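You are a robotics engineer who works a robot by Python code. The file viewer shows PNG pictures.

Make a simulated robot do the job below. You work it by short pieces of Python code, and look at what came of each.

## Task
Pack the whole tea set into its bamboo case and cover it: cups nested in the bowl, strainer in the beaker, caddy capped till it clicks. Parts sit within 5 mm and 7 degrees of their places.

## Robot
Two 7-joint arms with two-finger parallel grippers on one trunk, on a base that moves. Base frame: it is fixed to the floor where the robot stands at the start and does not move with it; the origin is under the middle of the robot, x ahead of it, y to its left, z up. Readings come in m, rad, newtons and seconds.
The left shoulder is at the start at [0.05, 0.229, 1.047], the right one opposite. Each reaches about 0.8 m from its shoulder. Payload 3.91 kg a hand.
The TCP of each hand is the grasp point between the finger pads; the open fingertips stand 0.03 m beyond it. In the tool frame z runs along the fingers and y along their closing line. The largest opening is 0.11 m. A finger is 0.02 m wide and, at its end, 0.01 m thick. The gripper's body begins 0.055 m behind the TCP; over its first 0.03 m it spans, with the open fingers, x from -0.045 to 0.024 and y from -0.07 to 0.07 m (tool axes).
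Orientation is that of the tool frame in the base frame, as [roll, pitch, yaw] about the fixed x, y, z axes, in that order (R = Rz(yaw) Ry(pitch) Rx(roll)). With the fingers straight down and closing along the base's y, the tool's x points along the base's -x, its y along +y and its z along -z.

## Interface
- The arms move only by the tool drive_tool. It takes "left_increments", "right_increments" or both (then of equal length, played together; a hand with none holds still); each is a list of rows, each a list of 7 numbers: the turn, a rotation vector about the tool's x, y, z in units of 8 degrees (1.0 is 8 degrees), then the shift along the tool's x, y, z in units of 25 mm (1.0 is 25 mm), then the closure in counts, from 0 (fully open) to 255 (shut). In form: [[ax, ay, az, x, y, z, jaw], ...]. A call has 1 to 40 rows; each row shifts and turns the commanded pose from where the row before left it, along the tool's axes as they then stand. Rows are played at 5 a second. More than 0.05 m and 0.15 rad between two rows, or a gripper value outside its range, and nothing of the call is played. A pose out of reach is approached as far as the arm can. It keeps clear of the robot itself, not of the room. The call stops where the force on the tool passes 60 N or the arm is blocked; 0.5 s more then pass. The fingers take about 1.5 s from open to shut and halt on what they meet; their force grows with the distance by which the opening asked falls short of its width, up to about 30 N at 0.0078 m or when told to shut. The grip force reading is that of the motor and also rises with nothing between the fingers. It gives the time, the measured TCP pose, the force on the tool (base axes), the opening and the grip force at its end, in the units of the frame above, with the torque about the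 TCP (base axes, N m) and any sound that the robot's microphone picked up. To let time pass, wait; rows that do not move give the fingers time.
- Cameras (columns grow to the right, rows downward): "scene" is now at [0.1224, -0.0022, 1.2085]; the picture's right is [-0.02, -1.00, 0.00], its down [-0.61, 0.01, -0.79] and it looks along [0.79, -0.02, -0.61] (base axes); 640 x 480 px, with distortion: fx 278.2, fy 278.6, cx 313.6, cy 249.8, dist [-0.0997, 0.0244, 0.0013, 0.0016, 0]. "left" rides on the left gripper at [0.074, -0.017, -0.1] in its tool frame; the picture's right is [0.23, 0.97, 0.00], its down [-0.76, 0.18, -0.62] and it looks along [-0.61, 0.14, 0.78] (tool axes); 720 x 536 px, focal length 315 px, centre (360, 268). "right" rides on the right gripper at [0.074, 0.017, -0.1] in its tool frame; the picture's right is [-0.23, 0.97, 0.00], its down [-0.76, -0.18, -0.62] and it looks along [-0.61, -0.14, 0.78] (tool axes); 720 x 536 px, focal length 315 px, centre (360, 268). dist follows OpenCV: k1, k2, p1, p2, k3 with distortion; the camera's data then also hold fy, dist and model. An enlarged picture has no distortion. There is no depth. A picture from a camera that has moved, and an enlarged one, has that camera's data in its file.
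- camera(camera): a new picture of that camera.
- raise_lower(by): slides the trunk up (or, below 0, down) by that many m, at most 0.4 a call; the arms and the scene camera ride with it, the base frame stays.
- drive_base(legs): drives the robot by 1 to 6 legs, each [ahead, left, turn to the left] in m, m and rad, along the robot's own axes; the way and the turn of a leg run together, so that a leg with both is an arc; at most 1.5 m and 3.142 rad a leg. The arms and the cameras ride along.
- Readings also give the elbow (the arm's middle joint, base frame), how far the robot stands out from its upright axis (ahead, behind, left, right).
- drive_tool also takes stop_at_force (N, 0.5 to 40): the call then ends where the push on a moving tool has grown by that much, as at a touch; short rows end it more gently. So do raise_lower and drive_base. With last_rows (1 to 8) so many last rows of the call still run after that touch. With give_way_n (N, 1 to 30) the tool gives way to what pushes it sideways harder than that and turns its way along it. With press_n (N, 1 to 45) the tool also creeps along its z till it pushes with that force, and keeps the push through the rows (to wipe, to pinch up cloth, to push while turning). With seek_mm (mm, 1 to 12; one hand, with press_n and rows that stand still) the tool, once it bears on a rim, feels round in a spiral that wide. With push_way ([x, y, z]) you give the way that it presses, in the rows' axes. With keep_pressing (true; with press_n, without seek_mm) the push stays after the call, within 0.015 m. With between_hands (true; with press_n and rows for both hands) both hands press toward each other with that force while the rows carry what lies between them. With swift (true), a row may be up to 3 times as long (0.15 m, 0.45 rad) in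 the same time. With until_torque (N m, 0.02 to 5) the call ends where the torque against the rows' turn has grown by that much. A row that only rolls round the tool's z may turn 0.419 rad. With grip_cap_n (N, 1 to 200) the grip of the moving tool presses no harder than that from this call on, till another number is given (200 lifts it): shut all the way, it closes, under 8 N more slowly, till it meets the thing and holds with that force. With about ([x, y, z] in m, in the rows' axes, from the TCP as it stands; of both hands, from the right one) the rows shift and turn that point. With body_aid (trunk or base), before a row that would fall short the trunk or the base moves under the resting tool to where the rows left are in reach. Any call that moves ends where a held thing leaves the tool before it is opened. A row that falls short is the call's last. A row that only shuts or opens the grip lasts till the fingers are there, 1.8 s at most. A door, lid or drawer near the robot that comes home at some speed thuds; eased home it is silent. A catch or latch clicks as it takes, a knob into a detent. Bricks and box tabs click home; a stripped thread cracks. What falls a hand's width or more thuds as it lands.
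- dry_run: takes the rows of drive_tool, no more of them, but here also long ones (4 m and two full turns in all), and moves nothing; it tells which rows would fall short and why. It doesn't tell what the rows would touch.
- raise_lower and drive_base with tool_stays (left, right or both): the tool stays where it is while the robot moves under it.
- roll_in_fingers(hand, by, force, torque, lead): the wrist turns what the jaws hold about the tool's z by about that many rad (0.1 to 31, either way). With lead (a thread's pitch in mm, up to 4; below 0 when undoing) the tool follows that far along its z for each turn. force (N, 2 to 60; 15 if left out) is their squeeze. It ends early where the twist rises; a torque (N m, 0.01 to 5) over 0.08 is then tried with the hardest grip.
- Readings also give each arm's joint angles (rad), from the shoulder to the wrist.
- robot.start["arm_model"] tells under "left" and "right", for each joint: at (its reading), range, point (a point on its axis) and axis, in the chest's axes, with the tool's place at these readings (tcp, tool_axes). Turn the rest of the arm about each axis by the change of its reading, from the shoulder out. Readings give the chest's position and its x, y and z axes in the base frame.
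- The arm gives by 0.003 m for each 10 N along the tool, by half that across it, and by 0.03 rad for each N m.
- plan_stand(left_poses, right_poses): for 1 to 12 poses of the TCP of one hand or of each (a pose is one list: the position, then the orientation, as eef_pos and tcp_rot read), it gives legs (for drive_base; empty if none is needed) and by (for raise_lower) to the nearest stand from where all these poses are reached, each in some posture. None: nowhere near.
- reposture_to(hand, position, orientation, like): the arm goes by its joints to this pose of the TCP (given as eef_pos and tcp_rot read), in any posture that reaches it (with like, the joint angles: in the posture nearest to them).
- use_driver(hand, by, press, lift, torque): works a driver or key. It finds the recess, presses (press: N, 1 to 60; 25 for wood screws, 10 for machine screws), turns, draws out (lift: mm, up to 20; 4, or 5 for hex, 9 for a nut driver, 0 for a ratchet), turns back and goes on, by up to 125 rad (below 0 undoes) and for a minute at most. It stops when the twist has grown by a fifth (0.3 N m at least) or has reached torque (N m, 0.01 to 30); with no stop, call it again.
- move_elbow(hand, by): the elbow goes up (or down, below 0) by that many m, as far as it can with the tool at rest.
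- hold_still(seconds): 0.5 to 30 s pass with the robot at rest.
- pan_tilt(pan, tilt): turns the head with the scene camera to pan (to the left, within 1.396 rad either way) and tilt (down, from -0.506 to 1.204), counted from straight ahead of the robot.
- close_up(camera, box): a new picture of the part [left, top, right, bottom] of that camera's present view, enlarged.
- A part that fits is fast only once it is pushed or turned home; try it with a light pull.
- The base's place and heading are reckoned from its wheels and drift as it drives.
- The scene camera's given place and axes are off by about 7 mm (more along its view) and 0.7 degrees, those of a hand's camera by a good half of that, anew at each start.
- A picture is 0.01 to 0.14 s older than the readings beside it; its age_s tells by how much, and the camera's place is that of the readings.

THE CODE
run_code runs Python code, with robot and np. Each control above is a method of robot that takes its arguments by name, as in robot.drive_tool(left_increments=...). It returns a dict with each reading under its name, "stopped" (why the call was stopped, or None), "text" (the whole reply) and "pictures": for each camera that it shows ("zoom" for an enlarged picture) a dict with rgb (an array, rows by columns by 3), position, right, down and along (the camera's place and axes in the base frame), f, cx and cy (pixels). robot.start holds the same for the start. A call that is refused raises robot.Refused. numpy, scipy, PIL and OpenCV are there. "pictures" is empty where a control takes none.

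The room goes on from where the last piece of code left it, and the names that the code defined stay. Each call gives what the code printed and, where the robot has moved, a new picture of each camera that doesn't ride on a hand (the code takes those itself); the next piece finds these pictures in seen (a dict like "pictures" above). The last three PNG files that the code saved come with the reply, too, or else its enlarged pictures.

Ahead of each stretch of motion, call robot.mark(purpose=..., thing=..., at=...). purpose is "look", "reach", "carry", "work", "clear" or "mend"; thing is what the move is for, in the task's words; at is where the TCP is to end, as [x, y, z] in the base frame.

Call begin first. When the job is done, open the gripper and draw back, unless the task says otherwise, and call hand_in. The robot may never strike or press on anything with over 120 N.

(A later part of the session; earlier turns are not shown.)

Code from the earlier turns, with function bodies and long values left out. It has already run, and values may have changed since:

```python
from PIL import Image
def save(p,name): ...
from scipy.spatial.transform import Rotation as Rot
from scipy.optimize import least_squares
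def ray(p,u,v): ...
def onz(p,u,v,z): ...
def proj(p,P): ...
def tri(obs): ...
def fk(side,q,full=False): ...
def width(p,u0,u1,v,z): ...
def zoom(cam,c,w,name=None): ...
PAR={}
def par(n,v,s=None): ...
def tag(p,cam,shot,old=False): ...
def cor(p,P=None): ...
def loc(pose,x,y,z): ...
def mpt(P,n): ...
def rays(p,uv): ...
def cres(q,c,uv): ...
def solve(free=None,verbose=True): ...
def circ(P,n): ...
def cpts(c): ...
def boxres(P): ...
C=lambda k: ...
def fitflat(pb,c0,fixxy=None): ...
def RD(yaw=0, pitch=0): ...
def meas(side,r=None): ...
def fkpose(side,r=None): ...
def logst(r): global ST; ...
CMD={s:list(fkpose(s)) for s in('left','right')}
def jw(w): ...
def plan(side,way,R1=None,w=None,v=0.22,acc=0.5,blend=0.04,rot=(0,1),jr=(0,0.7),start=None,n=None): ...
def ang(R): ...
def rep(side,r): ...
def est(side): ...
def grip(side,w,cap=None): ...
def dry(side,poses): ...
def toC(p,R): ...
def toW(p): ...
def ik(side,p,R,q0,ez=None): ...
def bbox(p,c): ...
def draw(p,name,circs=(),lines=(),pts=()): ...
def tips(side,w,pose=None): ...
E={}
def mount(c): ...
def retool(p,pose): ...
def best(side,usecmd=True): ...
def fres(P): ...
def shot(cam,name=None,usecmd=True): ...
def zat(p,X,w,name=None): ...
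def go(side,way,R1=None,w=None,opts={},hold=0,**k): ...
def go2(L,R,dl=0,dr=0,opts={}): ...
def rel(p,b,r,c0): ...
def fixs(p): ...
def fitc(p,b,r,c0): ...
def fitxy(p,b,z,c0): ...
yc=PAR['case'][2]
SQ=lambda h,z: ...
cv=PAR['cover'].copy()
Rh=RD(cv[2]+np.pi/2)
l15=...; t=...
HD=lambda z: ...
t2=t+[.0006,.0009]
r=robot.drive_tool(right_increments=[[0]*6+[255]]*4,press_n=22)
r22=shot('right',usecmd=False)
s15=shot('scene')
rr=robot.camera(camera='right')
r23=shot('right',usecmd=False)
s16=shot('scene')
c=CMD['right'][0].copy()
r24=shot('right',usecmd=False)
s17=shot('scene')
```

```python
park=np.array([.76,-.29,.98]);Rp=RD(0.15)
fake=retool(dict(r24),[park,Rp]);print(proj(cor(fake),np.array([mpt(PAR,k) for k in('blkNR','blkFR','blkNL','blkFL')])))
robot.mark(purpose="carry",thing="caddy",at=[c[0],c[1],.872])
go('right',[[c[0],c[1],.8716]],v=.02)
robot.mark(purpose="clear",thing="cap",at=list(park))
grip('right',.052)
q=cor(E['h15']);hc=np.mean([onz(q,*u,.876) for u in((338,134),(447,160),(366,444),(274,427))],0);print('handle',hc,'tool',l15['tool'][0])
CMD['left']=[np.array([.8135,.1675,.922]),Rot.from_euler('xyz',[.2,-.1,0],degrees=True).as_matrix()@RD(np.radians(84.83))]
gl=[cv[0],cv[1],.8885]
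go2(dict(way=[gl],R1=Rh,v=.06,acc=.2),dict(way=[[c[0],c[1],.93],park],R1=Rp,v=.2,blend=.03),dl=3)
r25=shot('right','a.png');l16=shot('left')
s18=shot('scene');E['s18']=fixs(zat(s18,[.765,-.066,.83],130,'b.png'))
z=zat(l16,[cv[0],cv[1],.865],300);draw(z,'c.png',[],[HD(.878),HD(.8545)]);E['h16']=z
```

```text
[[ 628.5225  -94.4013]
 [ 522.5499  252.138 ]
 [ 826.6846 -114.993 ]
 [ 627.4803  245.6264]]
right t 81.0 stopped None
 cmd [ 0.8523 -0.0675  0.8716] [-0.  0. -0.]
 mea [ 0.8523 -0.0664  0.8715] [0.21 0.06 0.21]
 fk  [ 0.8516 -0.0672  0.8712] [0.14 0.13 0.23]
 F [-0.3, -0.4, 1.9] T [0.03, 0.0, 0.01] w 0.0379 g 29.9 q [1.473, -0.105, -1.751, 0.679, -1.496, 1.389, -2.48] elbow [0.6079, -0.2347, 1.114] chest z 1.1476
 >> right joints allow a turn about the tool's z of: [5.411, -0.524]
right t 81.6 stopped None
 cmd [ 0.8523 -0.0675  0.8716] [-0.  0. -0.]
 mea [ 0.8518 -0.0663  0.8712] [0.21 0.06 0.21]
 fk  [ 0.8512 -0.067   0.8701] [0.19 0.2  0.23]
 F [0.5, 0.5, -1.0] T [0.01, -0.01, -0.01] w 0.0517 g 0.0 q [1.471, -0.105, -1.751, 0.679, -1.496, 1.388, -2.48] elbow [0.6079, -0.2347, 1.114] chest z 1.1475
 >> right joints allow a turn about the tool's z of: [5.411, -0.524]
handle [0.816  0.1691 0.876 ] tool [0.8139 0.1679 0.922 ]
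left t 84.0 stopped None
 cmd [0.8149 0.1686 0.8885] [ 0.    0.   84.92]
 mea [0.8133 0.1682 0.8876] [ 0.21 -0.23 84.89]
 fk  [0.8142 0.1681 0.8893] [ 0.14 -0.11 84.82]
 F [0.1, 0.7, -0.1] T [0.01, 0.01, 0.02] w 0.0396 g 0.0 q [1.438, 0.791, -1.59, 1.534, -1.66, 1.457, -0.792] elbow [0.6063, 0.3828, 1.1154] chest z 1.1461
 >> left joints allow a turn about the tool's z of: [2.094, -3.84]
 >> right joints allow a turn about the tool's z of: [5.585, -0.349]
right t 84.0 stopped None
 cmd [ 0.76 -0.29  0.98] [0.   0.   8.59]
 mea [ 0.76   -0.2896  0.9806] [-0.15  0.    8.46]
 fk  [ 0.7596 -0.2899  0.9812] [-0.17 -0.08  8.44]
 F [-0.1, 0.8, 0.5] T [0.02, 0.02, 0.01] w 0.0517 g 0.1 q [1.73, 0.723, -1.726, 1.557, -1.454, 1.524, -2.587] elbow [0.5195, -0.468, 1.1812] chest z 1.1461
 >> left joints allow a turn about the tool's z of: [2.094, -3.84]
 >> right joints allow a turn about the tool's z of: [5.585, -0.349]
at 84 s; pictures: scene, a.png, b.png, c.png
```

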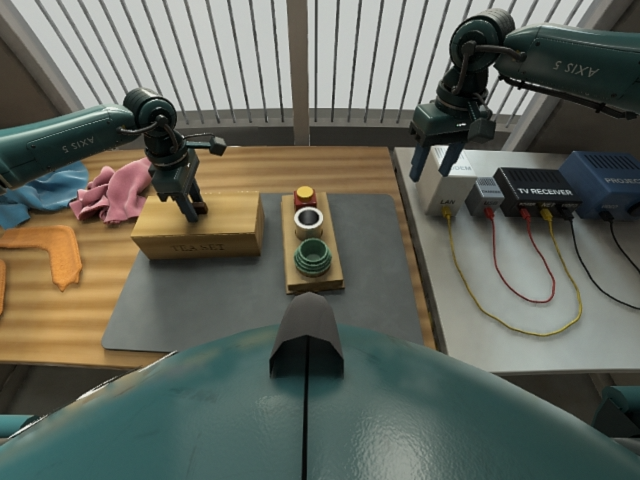

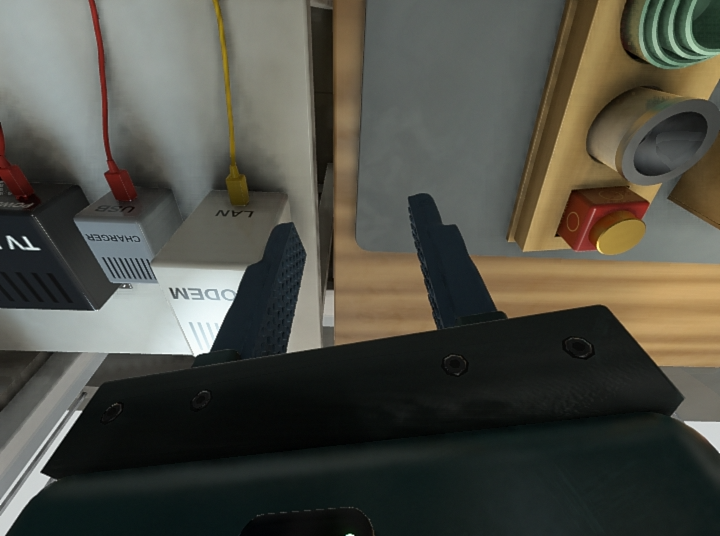

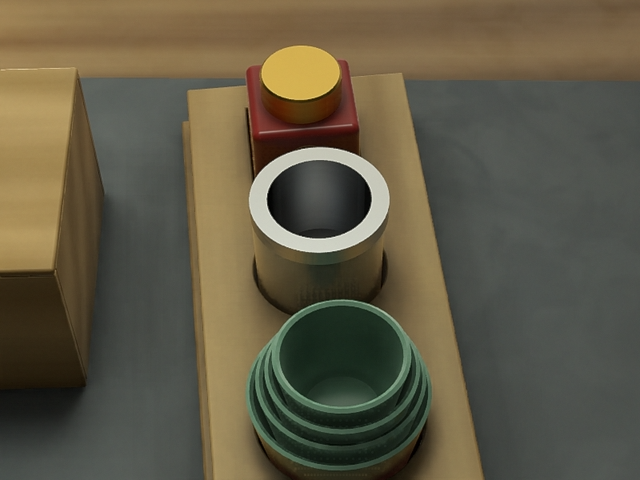

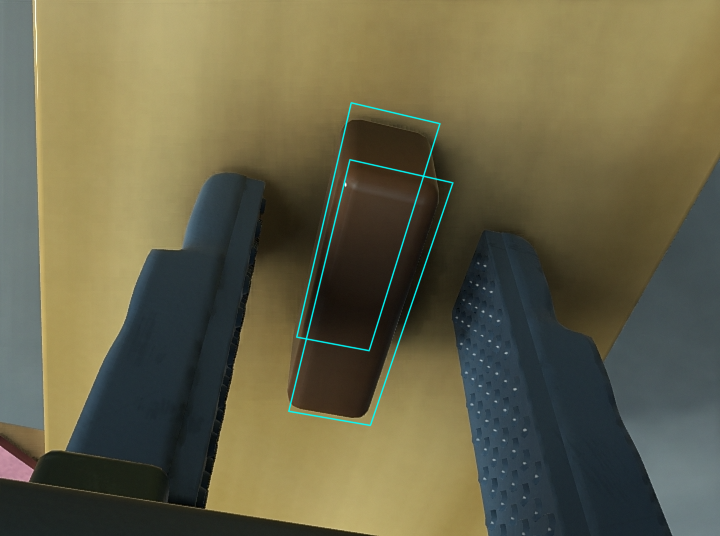

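```python
E['r25']=zat(r25,[.85,-.09,.81],220)
robot.mark(purpose="reach",thing="cover",at=gl)
r=grip('left',0,cap=200)
if 0.01<r['left_gripper_width']<0.022:
    CMD['left'][0]=np.array([.8144,.1684,.8885]);c=CMD['left'][0].copy();t=PAR['case'][:2].copy()
    robot.mark(purpose="carry",thing="cover",at=[t[0],t[1],.895])
    go('left',[[c[0],c[1],.995],[t[0],t[1],.995],[t[0],t[1],.929]],R1=RD(yc),v=.14,acc=.28,blend=.02,rot=(.13,.76))
    l17=shot('left','a.png');r26=shot('right');s19=shot('scene')
    CB=lambda z:[loc(PAR['case'],a*.1295,b*.0595,z) for a,b in((1,1),(1,-1),(-1,-1),(-1,1))]
    E['s19']=fixs(zat(s19,[.70,-.066,.84],130,'b.png'))
    E['r26']=zat(r26,[.82,-.126,.82],330,'c.png')
    for p in(E['s19'],E['r26'],l17):print(proj(cor(p),np.array(CB(.812)+CB(.8947))).round(1).tolist())
```

```text
left t 84.8 stopped None
 cmd [0.8149 0.1686 0.8885] [ 0.    0.   84.92]
 mea [0.8136 0.1683 0.8877] [ 0.09 -0.23 84.89]
 fk  [0.8145 0.1677 0.8899] [ 0.06 -0.02 84.83]
 F [1.6, -0.2, -0.5] T [0.1, 0.06, 0.03] w 0.0158 g 29.9 q [1.438, 0.791, -1.588, 1.534, -1.66, 1.457, -0.792] elbow [0.6063, 0.3828, 1.1154] chest z 1.1461
 >> left joints allow a turn about the tool's z of: [2.094, -3.84]
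left t 89.1 stopped None
 cmd [ 0.7702 -0.0665  0.929 ] [ 0.    0.   -0.54]
 mea [ 0.771  -0.0672  0.9323] [ 0.03  0.23 -0.38]
 fk  [ 0.77   -0.0668  0.9323] [ 0.06  0.38 -0.29]
 F [0.5, 0.3, -2.7] T [-0.05, -0.02, 0.04] w 0.0158 g 30.4 q [1.513, 0.213, -1.569, 1.365, -1.618, 1.552, -1.874] elbow [0.6648, 0.2143, 1.1288] chest z 1.1472
 >> left joints allow a turn about the tool's z of: [1.047, -4.887]
[[161.4, -37.9], [396.2, -56.6], [488.7, 388.5], [189.1, 418.9], [142.6, -174.8], [403.3, -193.9], [511.3, 271.7], [168.4, 304.6]]
[[558.1, 396.3], [305.4, 411.9], [553.8, -402.7], [1056.2, -458.2], [706.3, 522.0], [390.2, 538.9], [911.8, -570.9], [1744.7, -669.3]]
[[390.6, 303.0], [263.9, 280.8], [295.4, -192.4], [555.9, -90.0], [398.9, 381.2], [235.4, 358.6], [227.8, -410.7], [715.1, -177.8]]
at 89 s; pictures: scene, a.png, b.png, c.png
```

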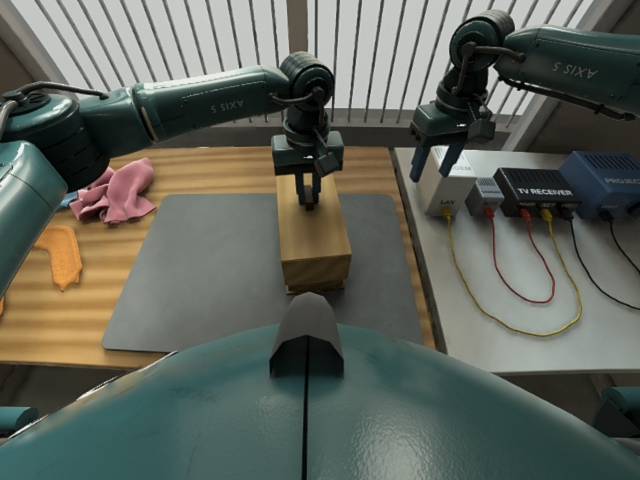

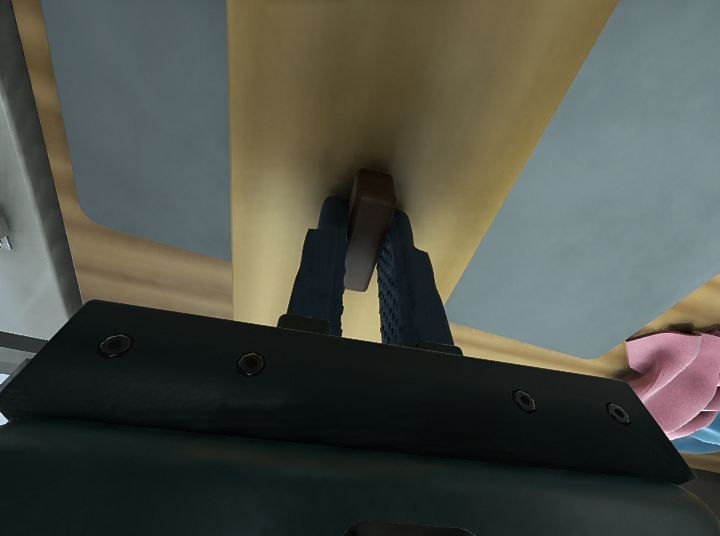

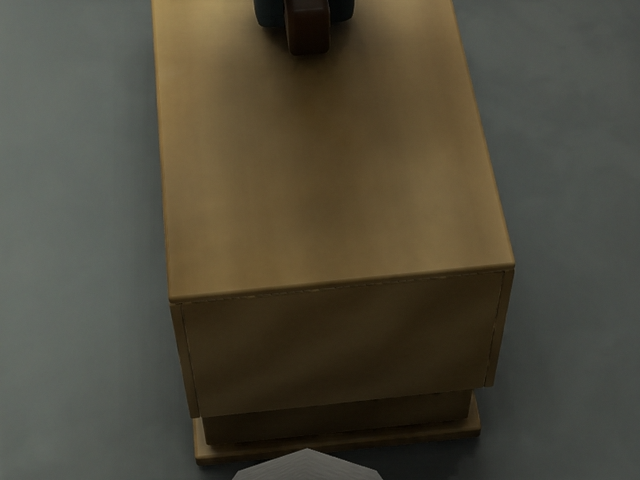

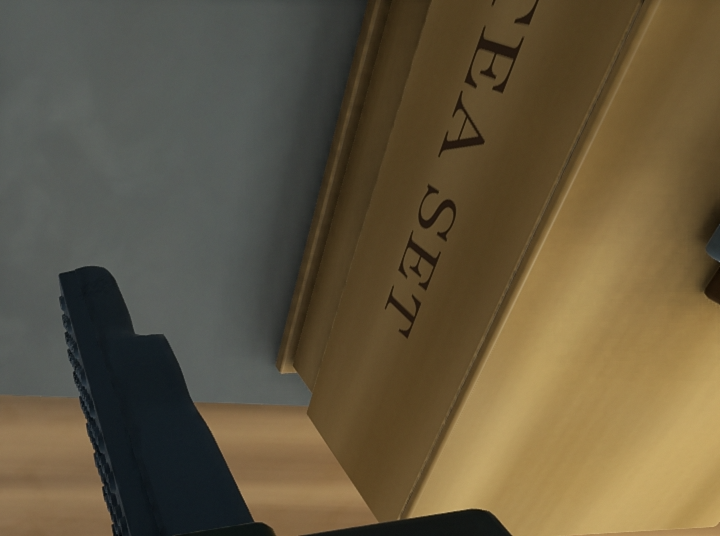

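```python
def gam(p,n,g=.65): Image.fromarray(p['rgb']).point(lambda v:255*(v/255)**g).save(n)
E['sn']=fixs(zat(s19,[.64,-.066,.835],80));gam(E['sn'],'a.png')
E['sf']=fixs(zat(s19,[.88,-.066,.897],80));gam(E['sf'],'b.png',.9)
E['rf']=zat(r26,[.88,-.126,.83],130);gam(E['rf'],'c.png')
for k in('sn','sf','rf'):
    q=cor(E[k]);print(k,proj(q,np.array(CB(.8145)+CB(.8972))).round(1).tolist());print('   plate',proj(q,np.array([mpt(PAR,'plt'+n) for n in('FL','FR','NR','NL')])).round(1).tolist())
```

```text
sn [[26.7, -445.3], [412.6, -476.0], [564.8, 254.4], [72.1, 304.3], [-4.2, -671.1], [424.4, -702.4], [602.2, 61.4], [37.8, 115.5]]
   plate [[38.2, -358.6], [408.6, -389.0], [551.4, 324.9], [84.1, 373.2]]
sf [[146.2, 435.0], [520.5, 405.3], [668.0, 1113.6], [190.2, 1162.0], [116.2, 216.0], [531.8, 185.7], [704.3, 926.5], [156.9, 978.9]]
   plate [[157.3, 519.1], [516.5, 489.6], [655.1, 1182.0], [201.9, 1228.8]]
rf [[939.4, 264.1], [293.0, 303.9], [936.8, -1782.9], [2229.2, -1925.9], [1321.1, 588.0], [511.6, 631.2], [1873.8, -2223.1], [4033.9, -2479.1]]
   plate [[815.1, 157.5], [220.5, 195.7], [713.1, -1677.1], [1811.5, -1796.4]]
at 89 s; pictures: a.png, b.png, c.png
```

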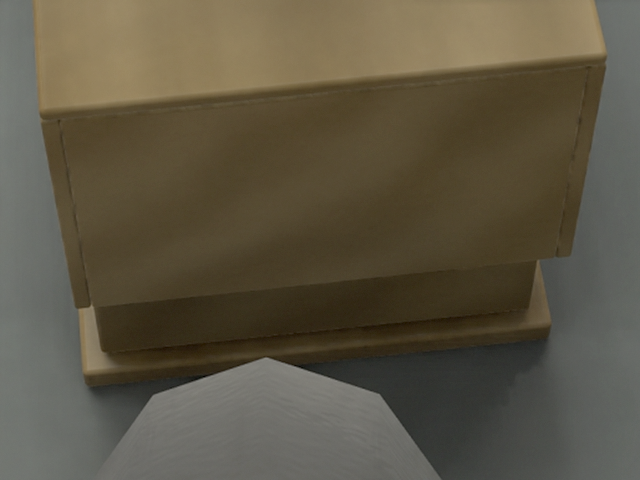

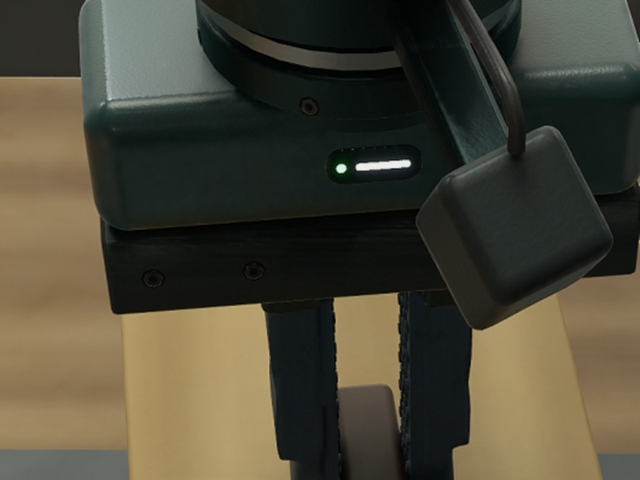

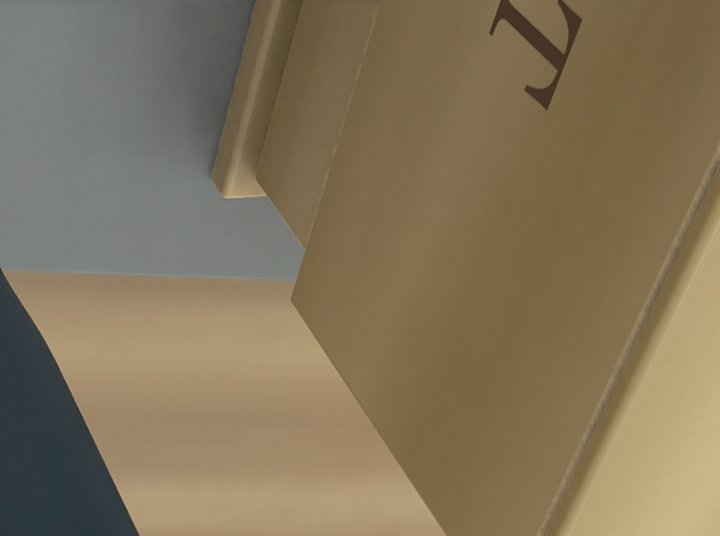

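```python
Hc=PAR['vdim'][2]-PAR['zm'][0]
def cpt(x,sx,sy,top): return x[:3]+Rot.from_euler('xyz',x[3:6]).as_matrix()@np.array([sx*.1296,sy*.0597,Hc*top])
def fitcover(pts,lines):
    def f(x):
        o=[]
        for p,k,u,off in pts:o+=list(proj(cor(p),cpt(x,*k))[0]+off-u)
        for p,k1,k2,u,wt in lines:
            a,b=proj(cor(p),np.array([cpt(x,*k1),cpt(x,*k2)]));d=(b-a)/np.linalg.norm(b-a);e=np.array(u)-a;o.append(wt*(e[0]*d[1]-e[1]*d[0]))
        return o
    s=least_squares(f,np.r_[PAR['case'][:2],.814,0,0,yc],x_scale=.001);print(s.x[:3],np.degrees(s.x[3:]),s.fun.round(1));print('case',PAR['case'][:2],np.degrees(PAR['case'][2]));return s.x
o1=np.array([-.7,.9]);o2=np.array([2.5,3.3])
pts=[(E['sn'],(-1,1,0),(76,308),o1),(E['sn'],(-1,-1,0),(570,256),o1),(E['sn'],(-1,1,1),(39,112),o1),(E['sn'],(-1,-1,1),(607,58),o1),(E['rf'],(1,-1,0),(291,300),o2)]
lines=[(E['sf'],(-1,1,1),(1,1,1),(121,315),.7),(E['sf'],(-1,1,1),(1,1,1),(130,478),.7),(E['sf'],(-1,-1,1),(1,-1,1),(559,297),.7),(E['sf'],(-1,-1,1),(1,-1,1),(603,478),.7),(E['rf'],(1,-1,0),(1,-1,1),(446-2.5,535-3.3),1),(E['rf'],(1,-1,0),(-1,-1,0),(379-2.5,0-3.3),1)]
xa=fitcover(pts,lines)
xb=fitcover(pts,lines+[(l17,(-1,-1,1),(1,-1,1),(227,1),1),(l17,(-1,-1,1),(1,-1,1),(232,315),1),(l17,(-1,1,1),(1,1,1),(617,1),1),(l17,(-1,1,1),(1,1,1),(447,305),1)])
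```

```text
[ 0.7693 -0.0672  0.8138] [-0.1767  0.639  -0.3598] [-0.8 -0.3  0.3 -0.6  0.7  1.9 -0.1 -0.8 -1.7 -1.   0.5  0.7 -0.4 -0.6  1.   2.6]
case [ 0.7702 -0.0665] -0.5358250894250414
[ 0.7694 -0.0672  0.8138] [-0.1698  0.6118 -0.3579] [-0.8 -0.3  0.2 -0.6  0.7  2.1 -0.2 -0.6 -1.5 -0.7  0.5  0.7 -0.4 -0.6  1.   2.7  1.1 -1.5 -1.1  3. ]
case [ 0.7702 -0.0665] -0.5358250894250414
at 89 s; pictures: none, as the robot has not moved
```

```python
CMD['left']=[np.array([.7703,-.0669,.9318]),Rot.from_euler('xyz',[.04,.3,-.34],degrees=True).as_matrix()@RD(0)]
dR=Rot.from_euler('xyz',[.08,-.45,-.18],degrees=True).as_matrix()
pn=np.r_[PAR['case'][:2],xb[2]]+dR@(CMD['left'][0]-xb[:3]);print(pn)
robot.mark(purpose="carry",thing="cover",at=[pn[0],pn[1],.896])
go('left',[pn-[0,0,.003],[pn[0],pn[1],.889]],R1=dR@CMD['left'][1],rot=(0,.08),v=.02,opts=dict(stop_at_force=5))
r27=shot('right');s20=shot('scene')
E['sn2']=fixs(zat(s20,[.64,-.066,.82],80));gam(E['sn2'],'a.png')
E['rf2']=zat(r27,[.82,-.126,.81],330);gam(E['rf2'],'b.png')
```

```text
[ 0.7701 -0.0664  0.9318]
left t 91.8 stopped stopped in row 11 (left hand): the force on the tool changed by as much as was asked; the commanded pose now lies on the row's line, as far along as the tool got
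 cmd [ 0.7701 -0.0664  0.8974] [ 0.12 -0.15 -0.52]
 mea [ 0.7712 -0.0664  0.896 ] [-0.15 -0.06 -0.32]
 fk  [ 0.7714 -0.0663  0.8981] [-0.05 -0.21 -0.42]
 F [0.5, 0.0, -1.7] T [0.0, 0.04, -0.01] w 0.0158 g 29.4 q [1.461, 0.211, -1.604, 1.354, -1.667, 1.491, -1.88] elbow [0.6618, 0.2136, 1.111] chest z 1.1471
 >> left joints allow a turn about the tool's z of: [1.047, -4.887]
 >> stopped in row 11 (left hand): the force on the tool changed by as much as was asked; the commanded pose now lies on the row's line, as far along as the tool got
at 92 s; pictures: scene, a.png, b.png
```

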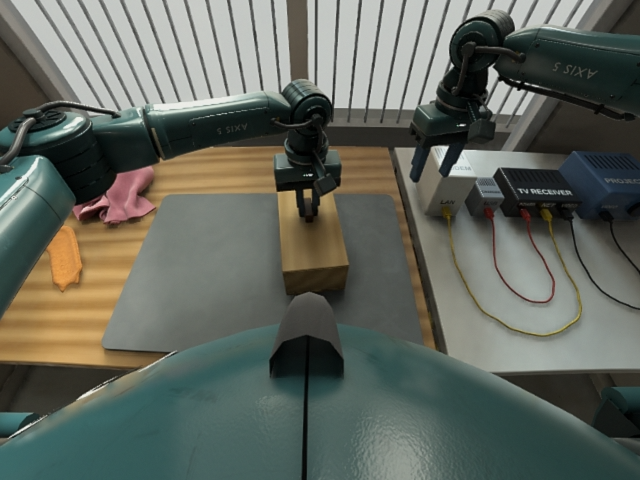

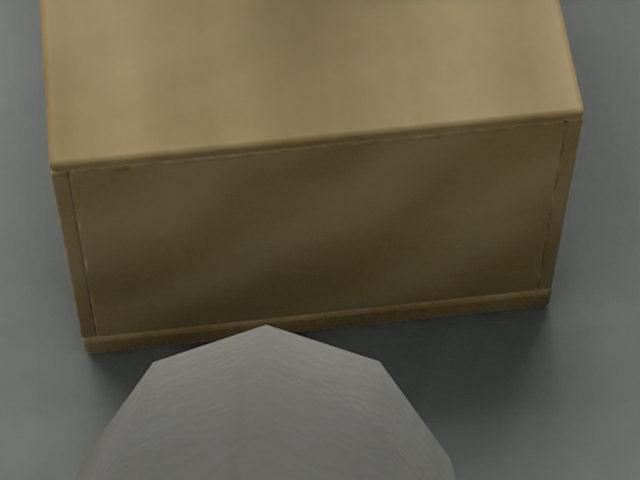

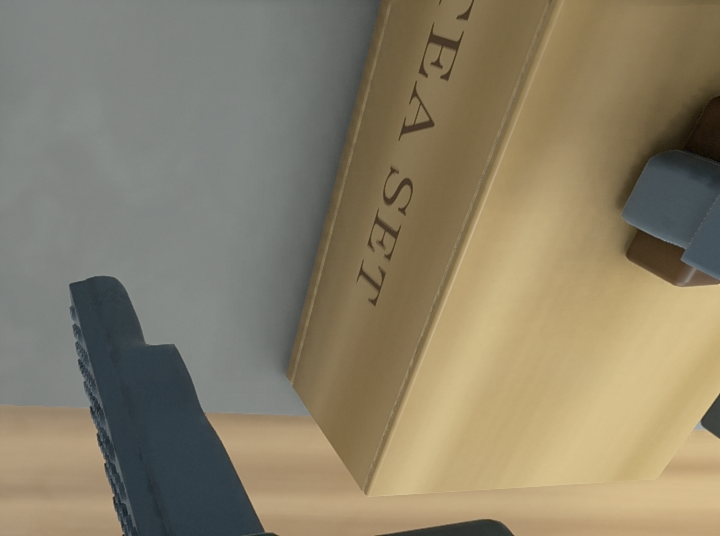

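```python
c=CMD['left'][0].copy();e=[.70,.12,1.02]
robot.mark(purpose="clear",thing="cover",at=e)
grip('left',.04)
go('left',[[c[0],c[1],.97],e],w=.11,v=.2,blend=.03,jr=(.1,.9))
s21=shot('scene');r28=shot('right');l18=shot('left','c.png')
gam(fixs(zat(s21,[.74,-.066,.82],170)),'a.png',.8)
gam(zat(r28,[.82,-.126,.81],330),'b.png',.8)
```

```text
left t 92.5 stopped None
 cmd [ 0.7701 -0.0664  0.8974] [ 0.12 -0.15 -0.52]
 mea [ 0.7712 -0.0665  0.8961] [-0.15 -0.17 -0.44]
 fk  [ 0.7709 -0.0662  0.8972] [-0.04 -0.1  -0.42]
 F [0.2, -0.3, 0.5] T [0.02, 0.02, 0.05] w 0.0398 g 0.0 q [1.459, 0.211, -1.604, 1.354, -1.667, 1.491, -1.88] elbow [0.6618, 0.2136, 1.111] chest z 1.1472
 >> left joints allow a turn about the tool's z of: [1.047, -4.887]
left t 94.8 stopped None
 cmd [0.7  0.12 1.02] [ 0.12 -0.15 -0.52]
 mea [0.6999 0.1218 1.0177] [-0.21 -0.34 -0.89]
 fk  [0.6994 0.1212 1.019 ] [-0.29 -0.45 -0.95]
 F [-0.1, -0.1, 0.0] T [0.02, 0.0, -0.01] w 0.1085 g 0.1 q [1.627, 0.866, -1.431, 2.018, -1.464, 1.712, -1.876] elbow [0.5948, 0.3994, 1.1615] chest z 1.1472
 >> left joints allow a turn about the tool's z of: [1.047, -4.887]
at 95 s; pictures: scene, c.png, a.png, b.png
```

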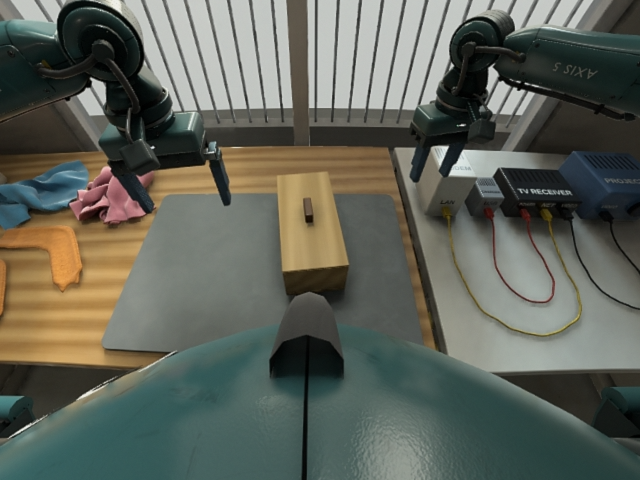

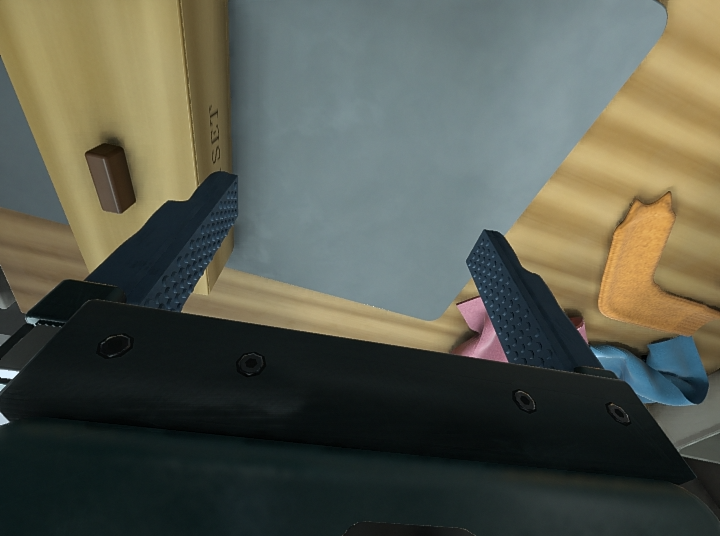

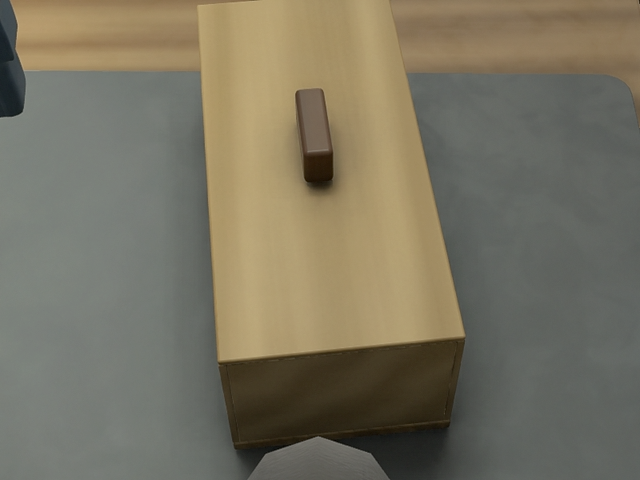

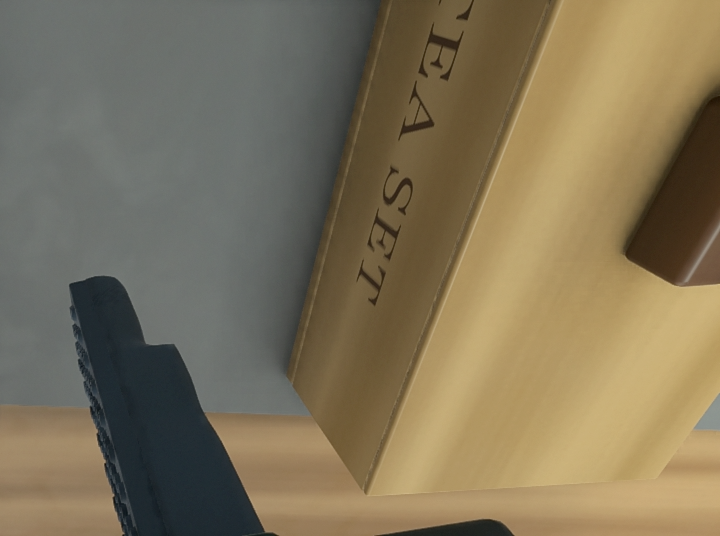

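Request:
hand_in()

```text
Handed in.
```

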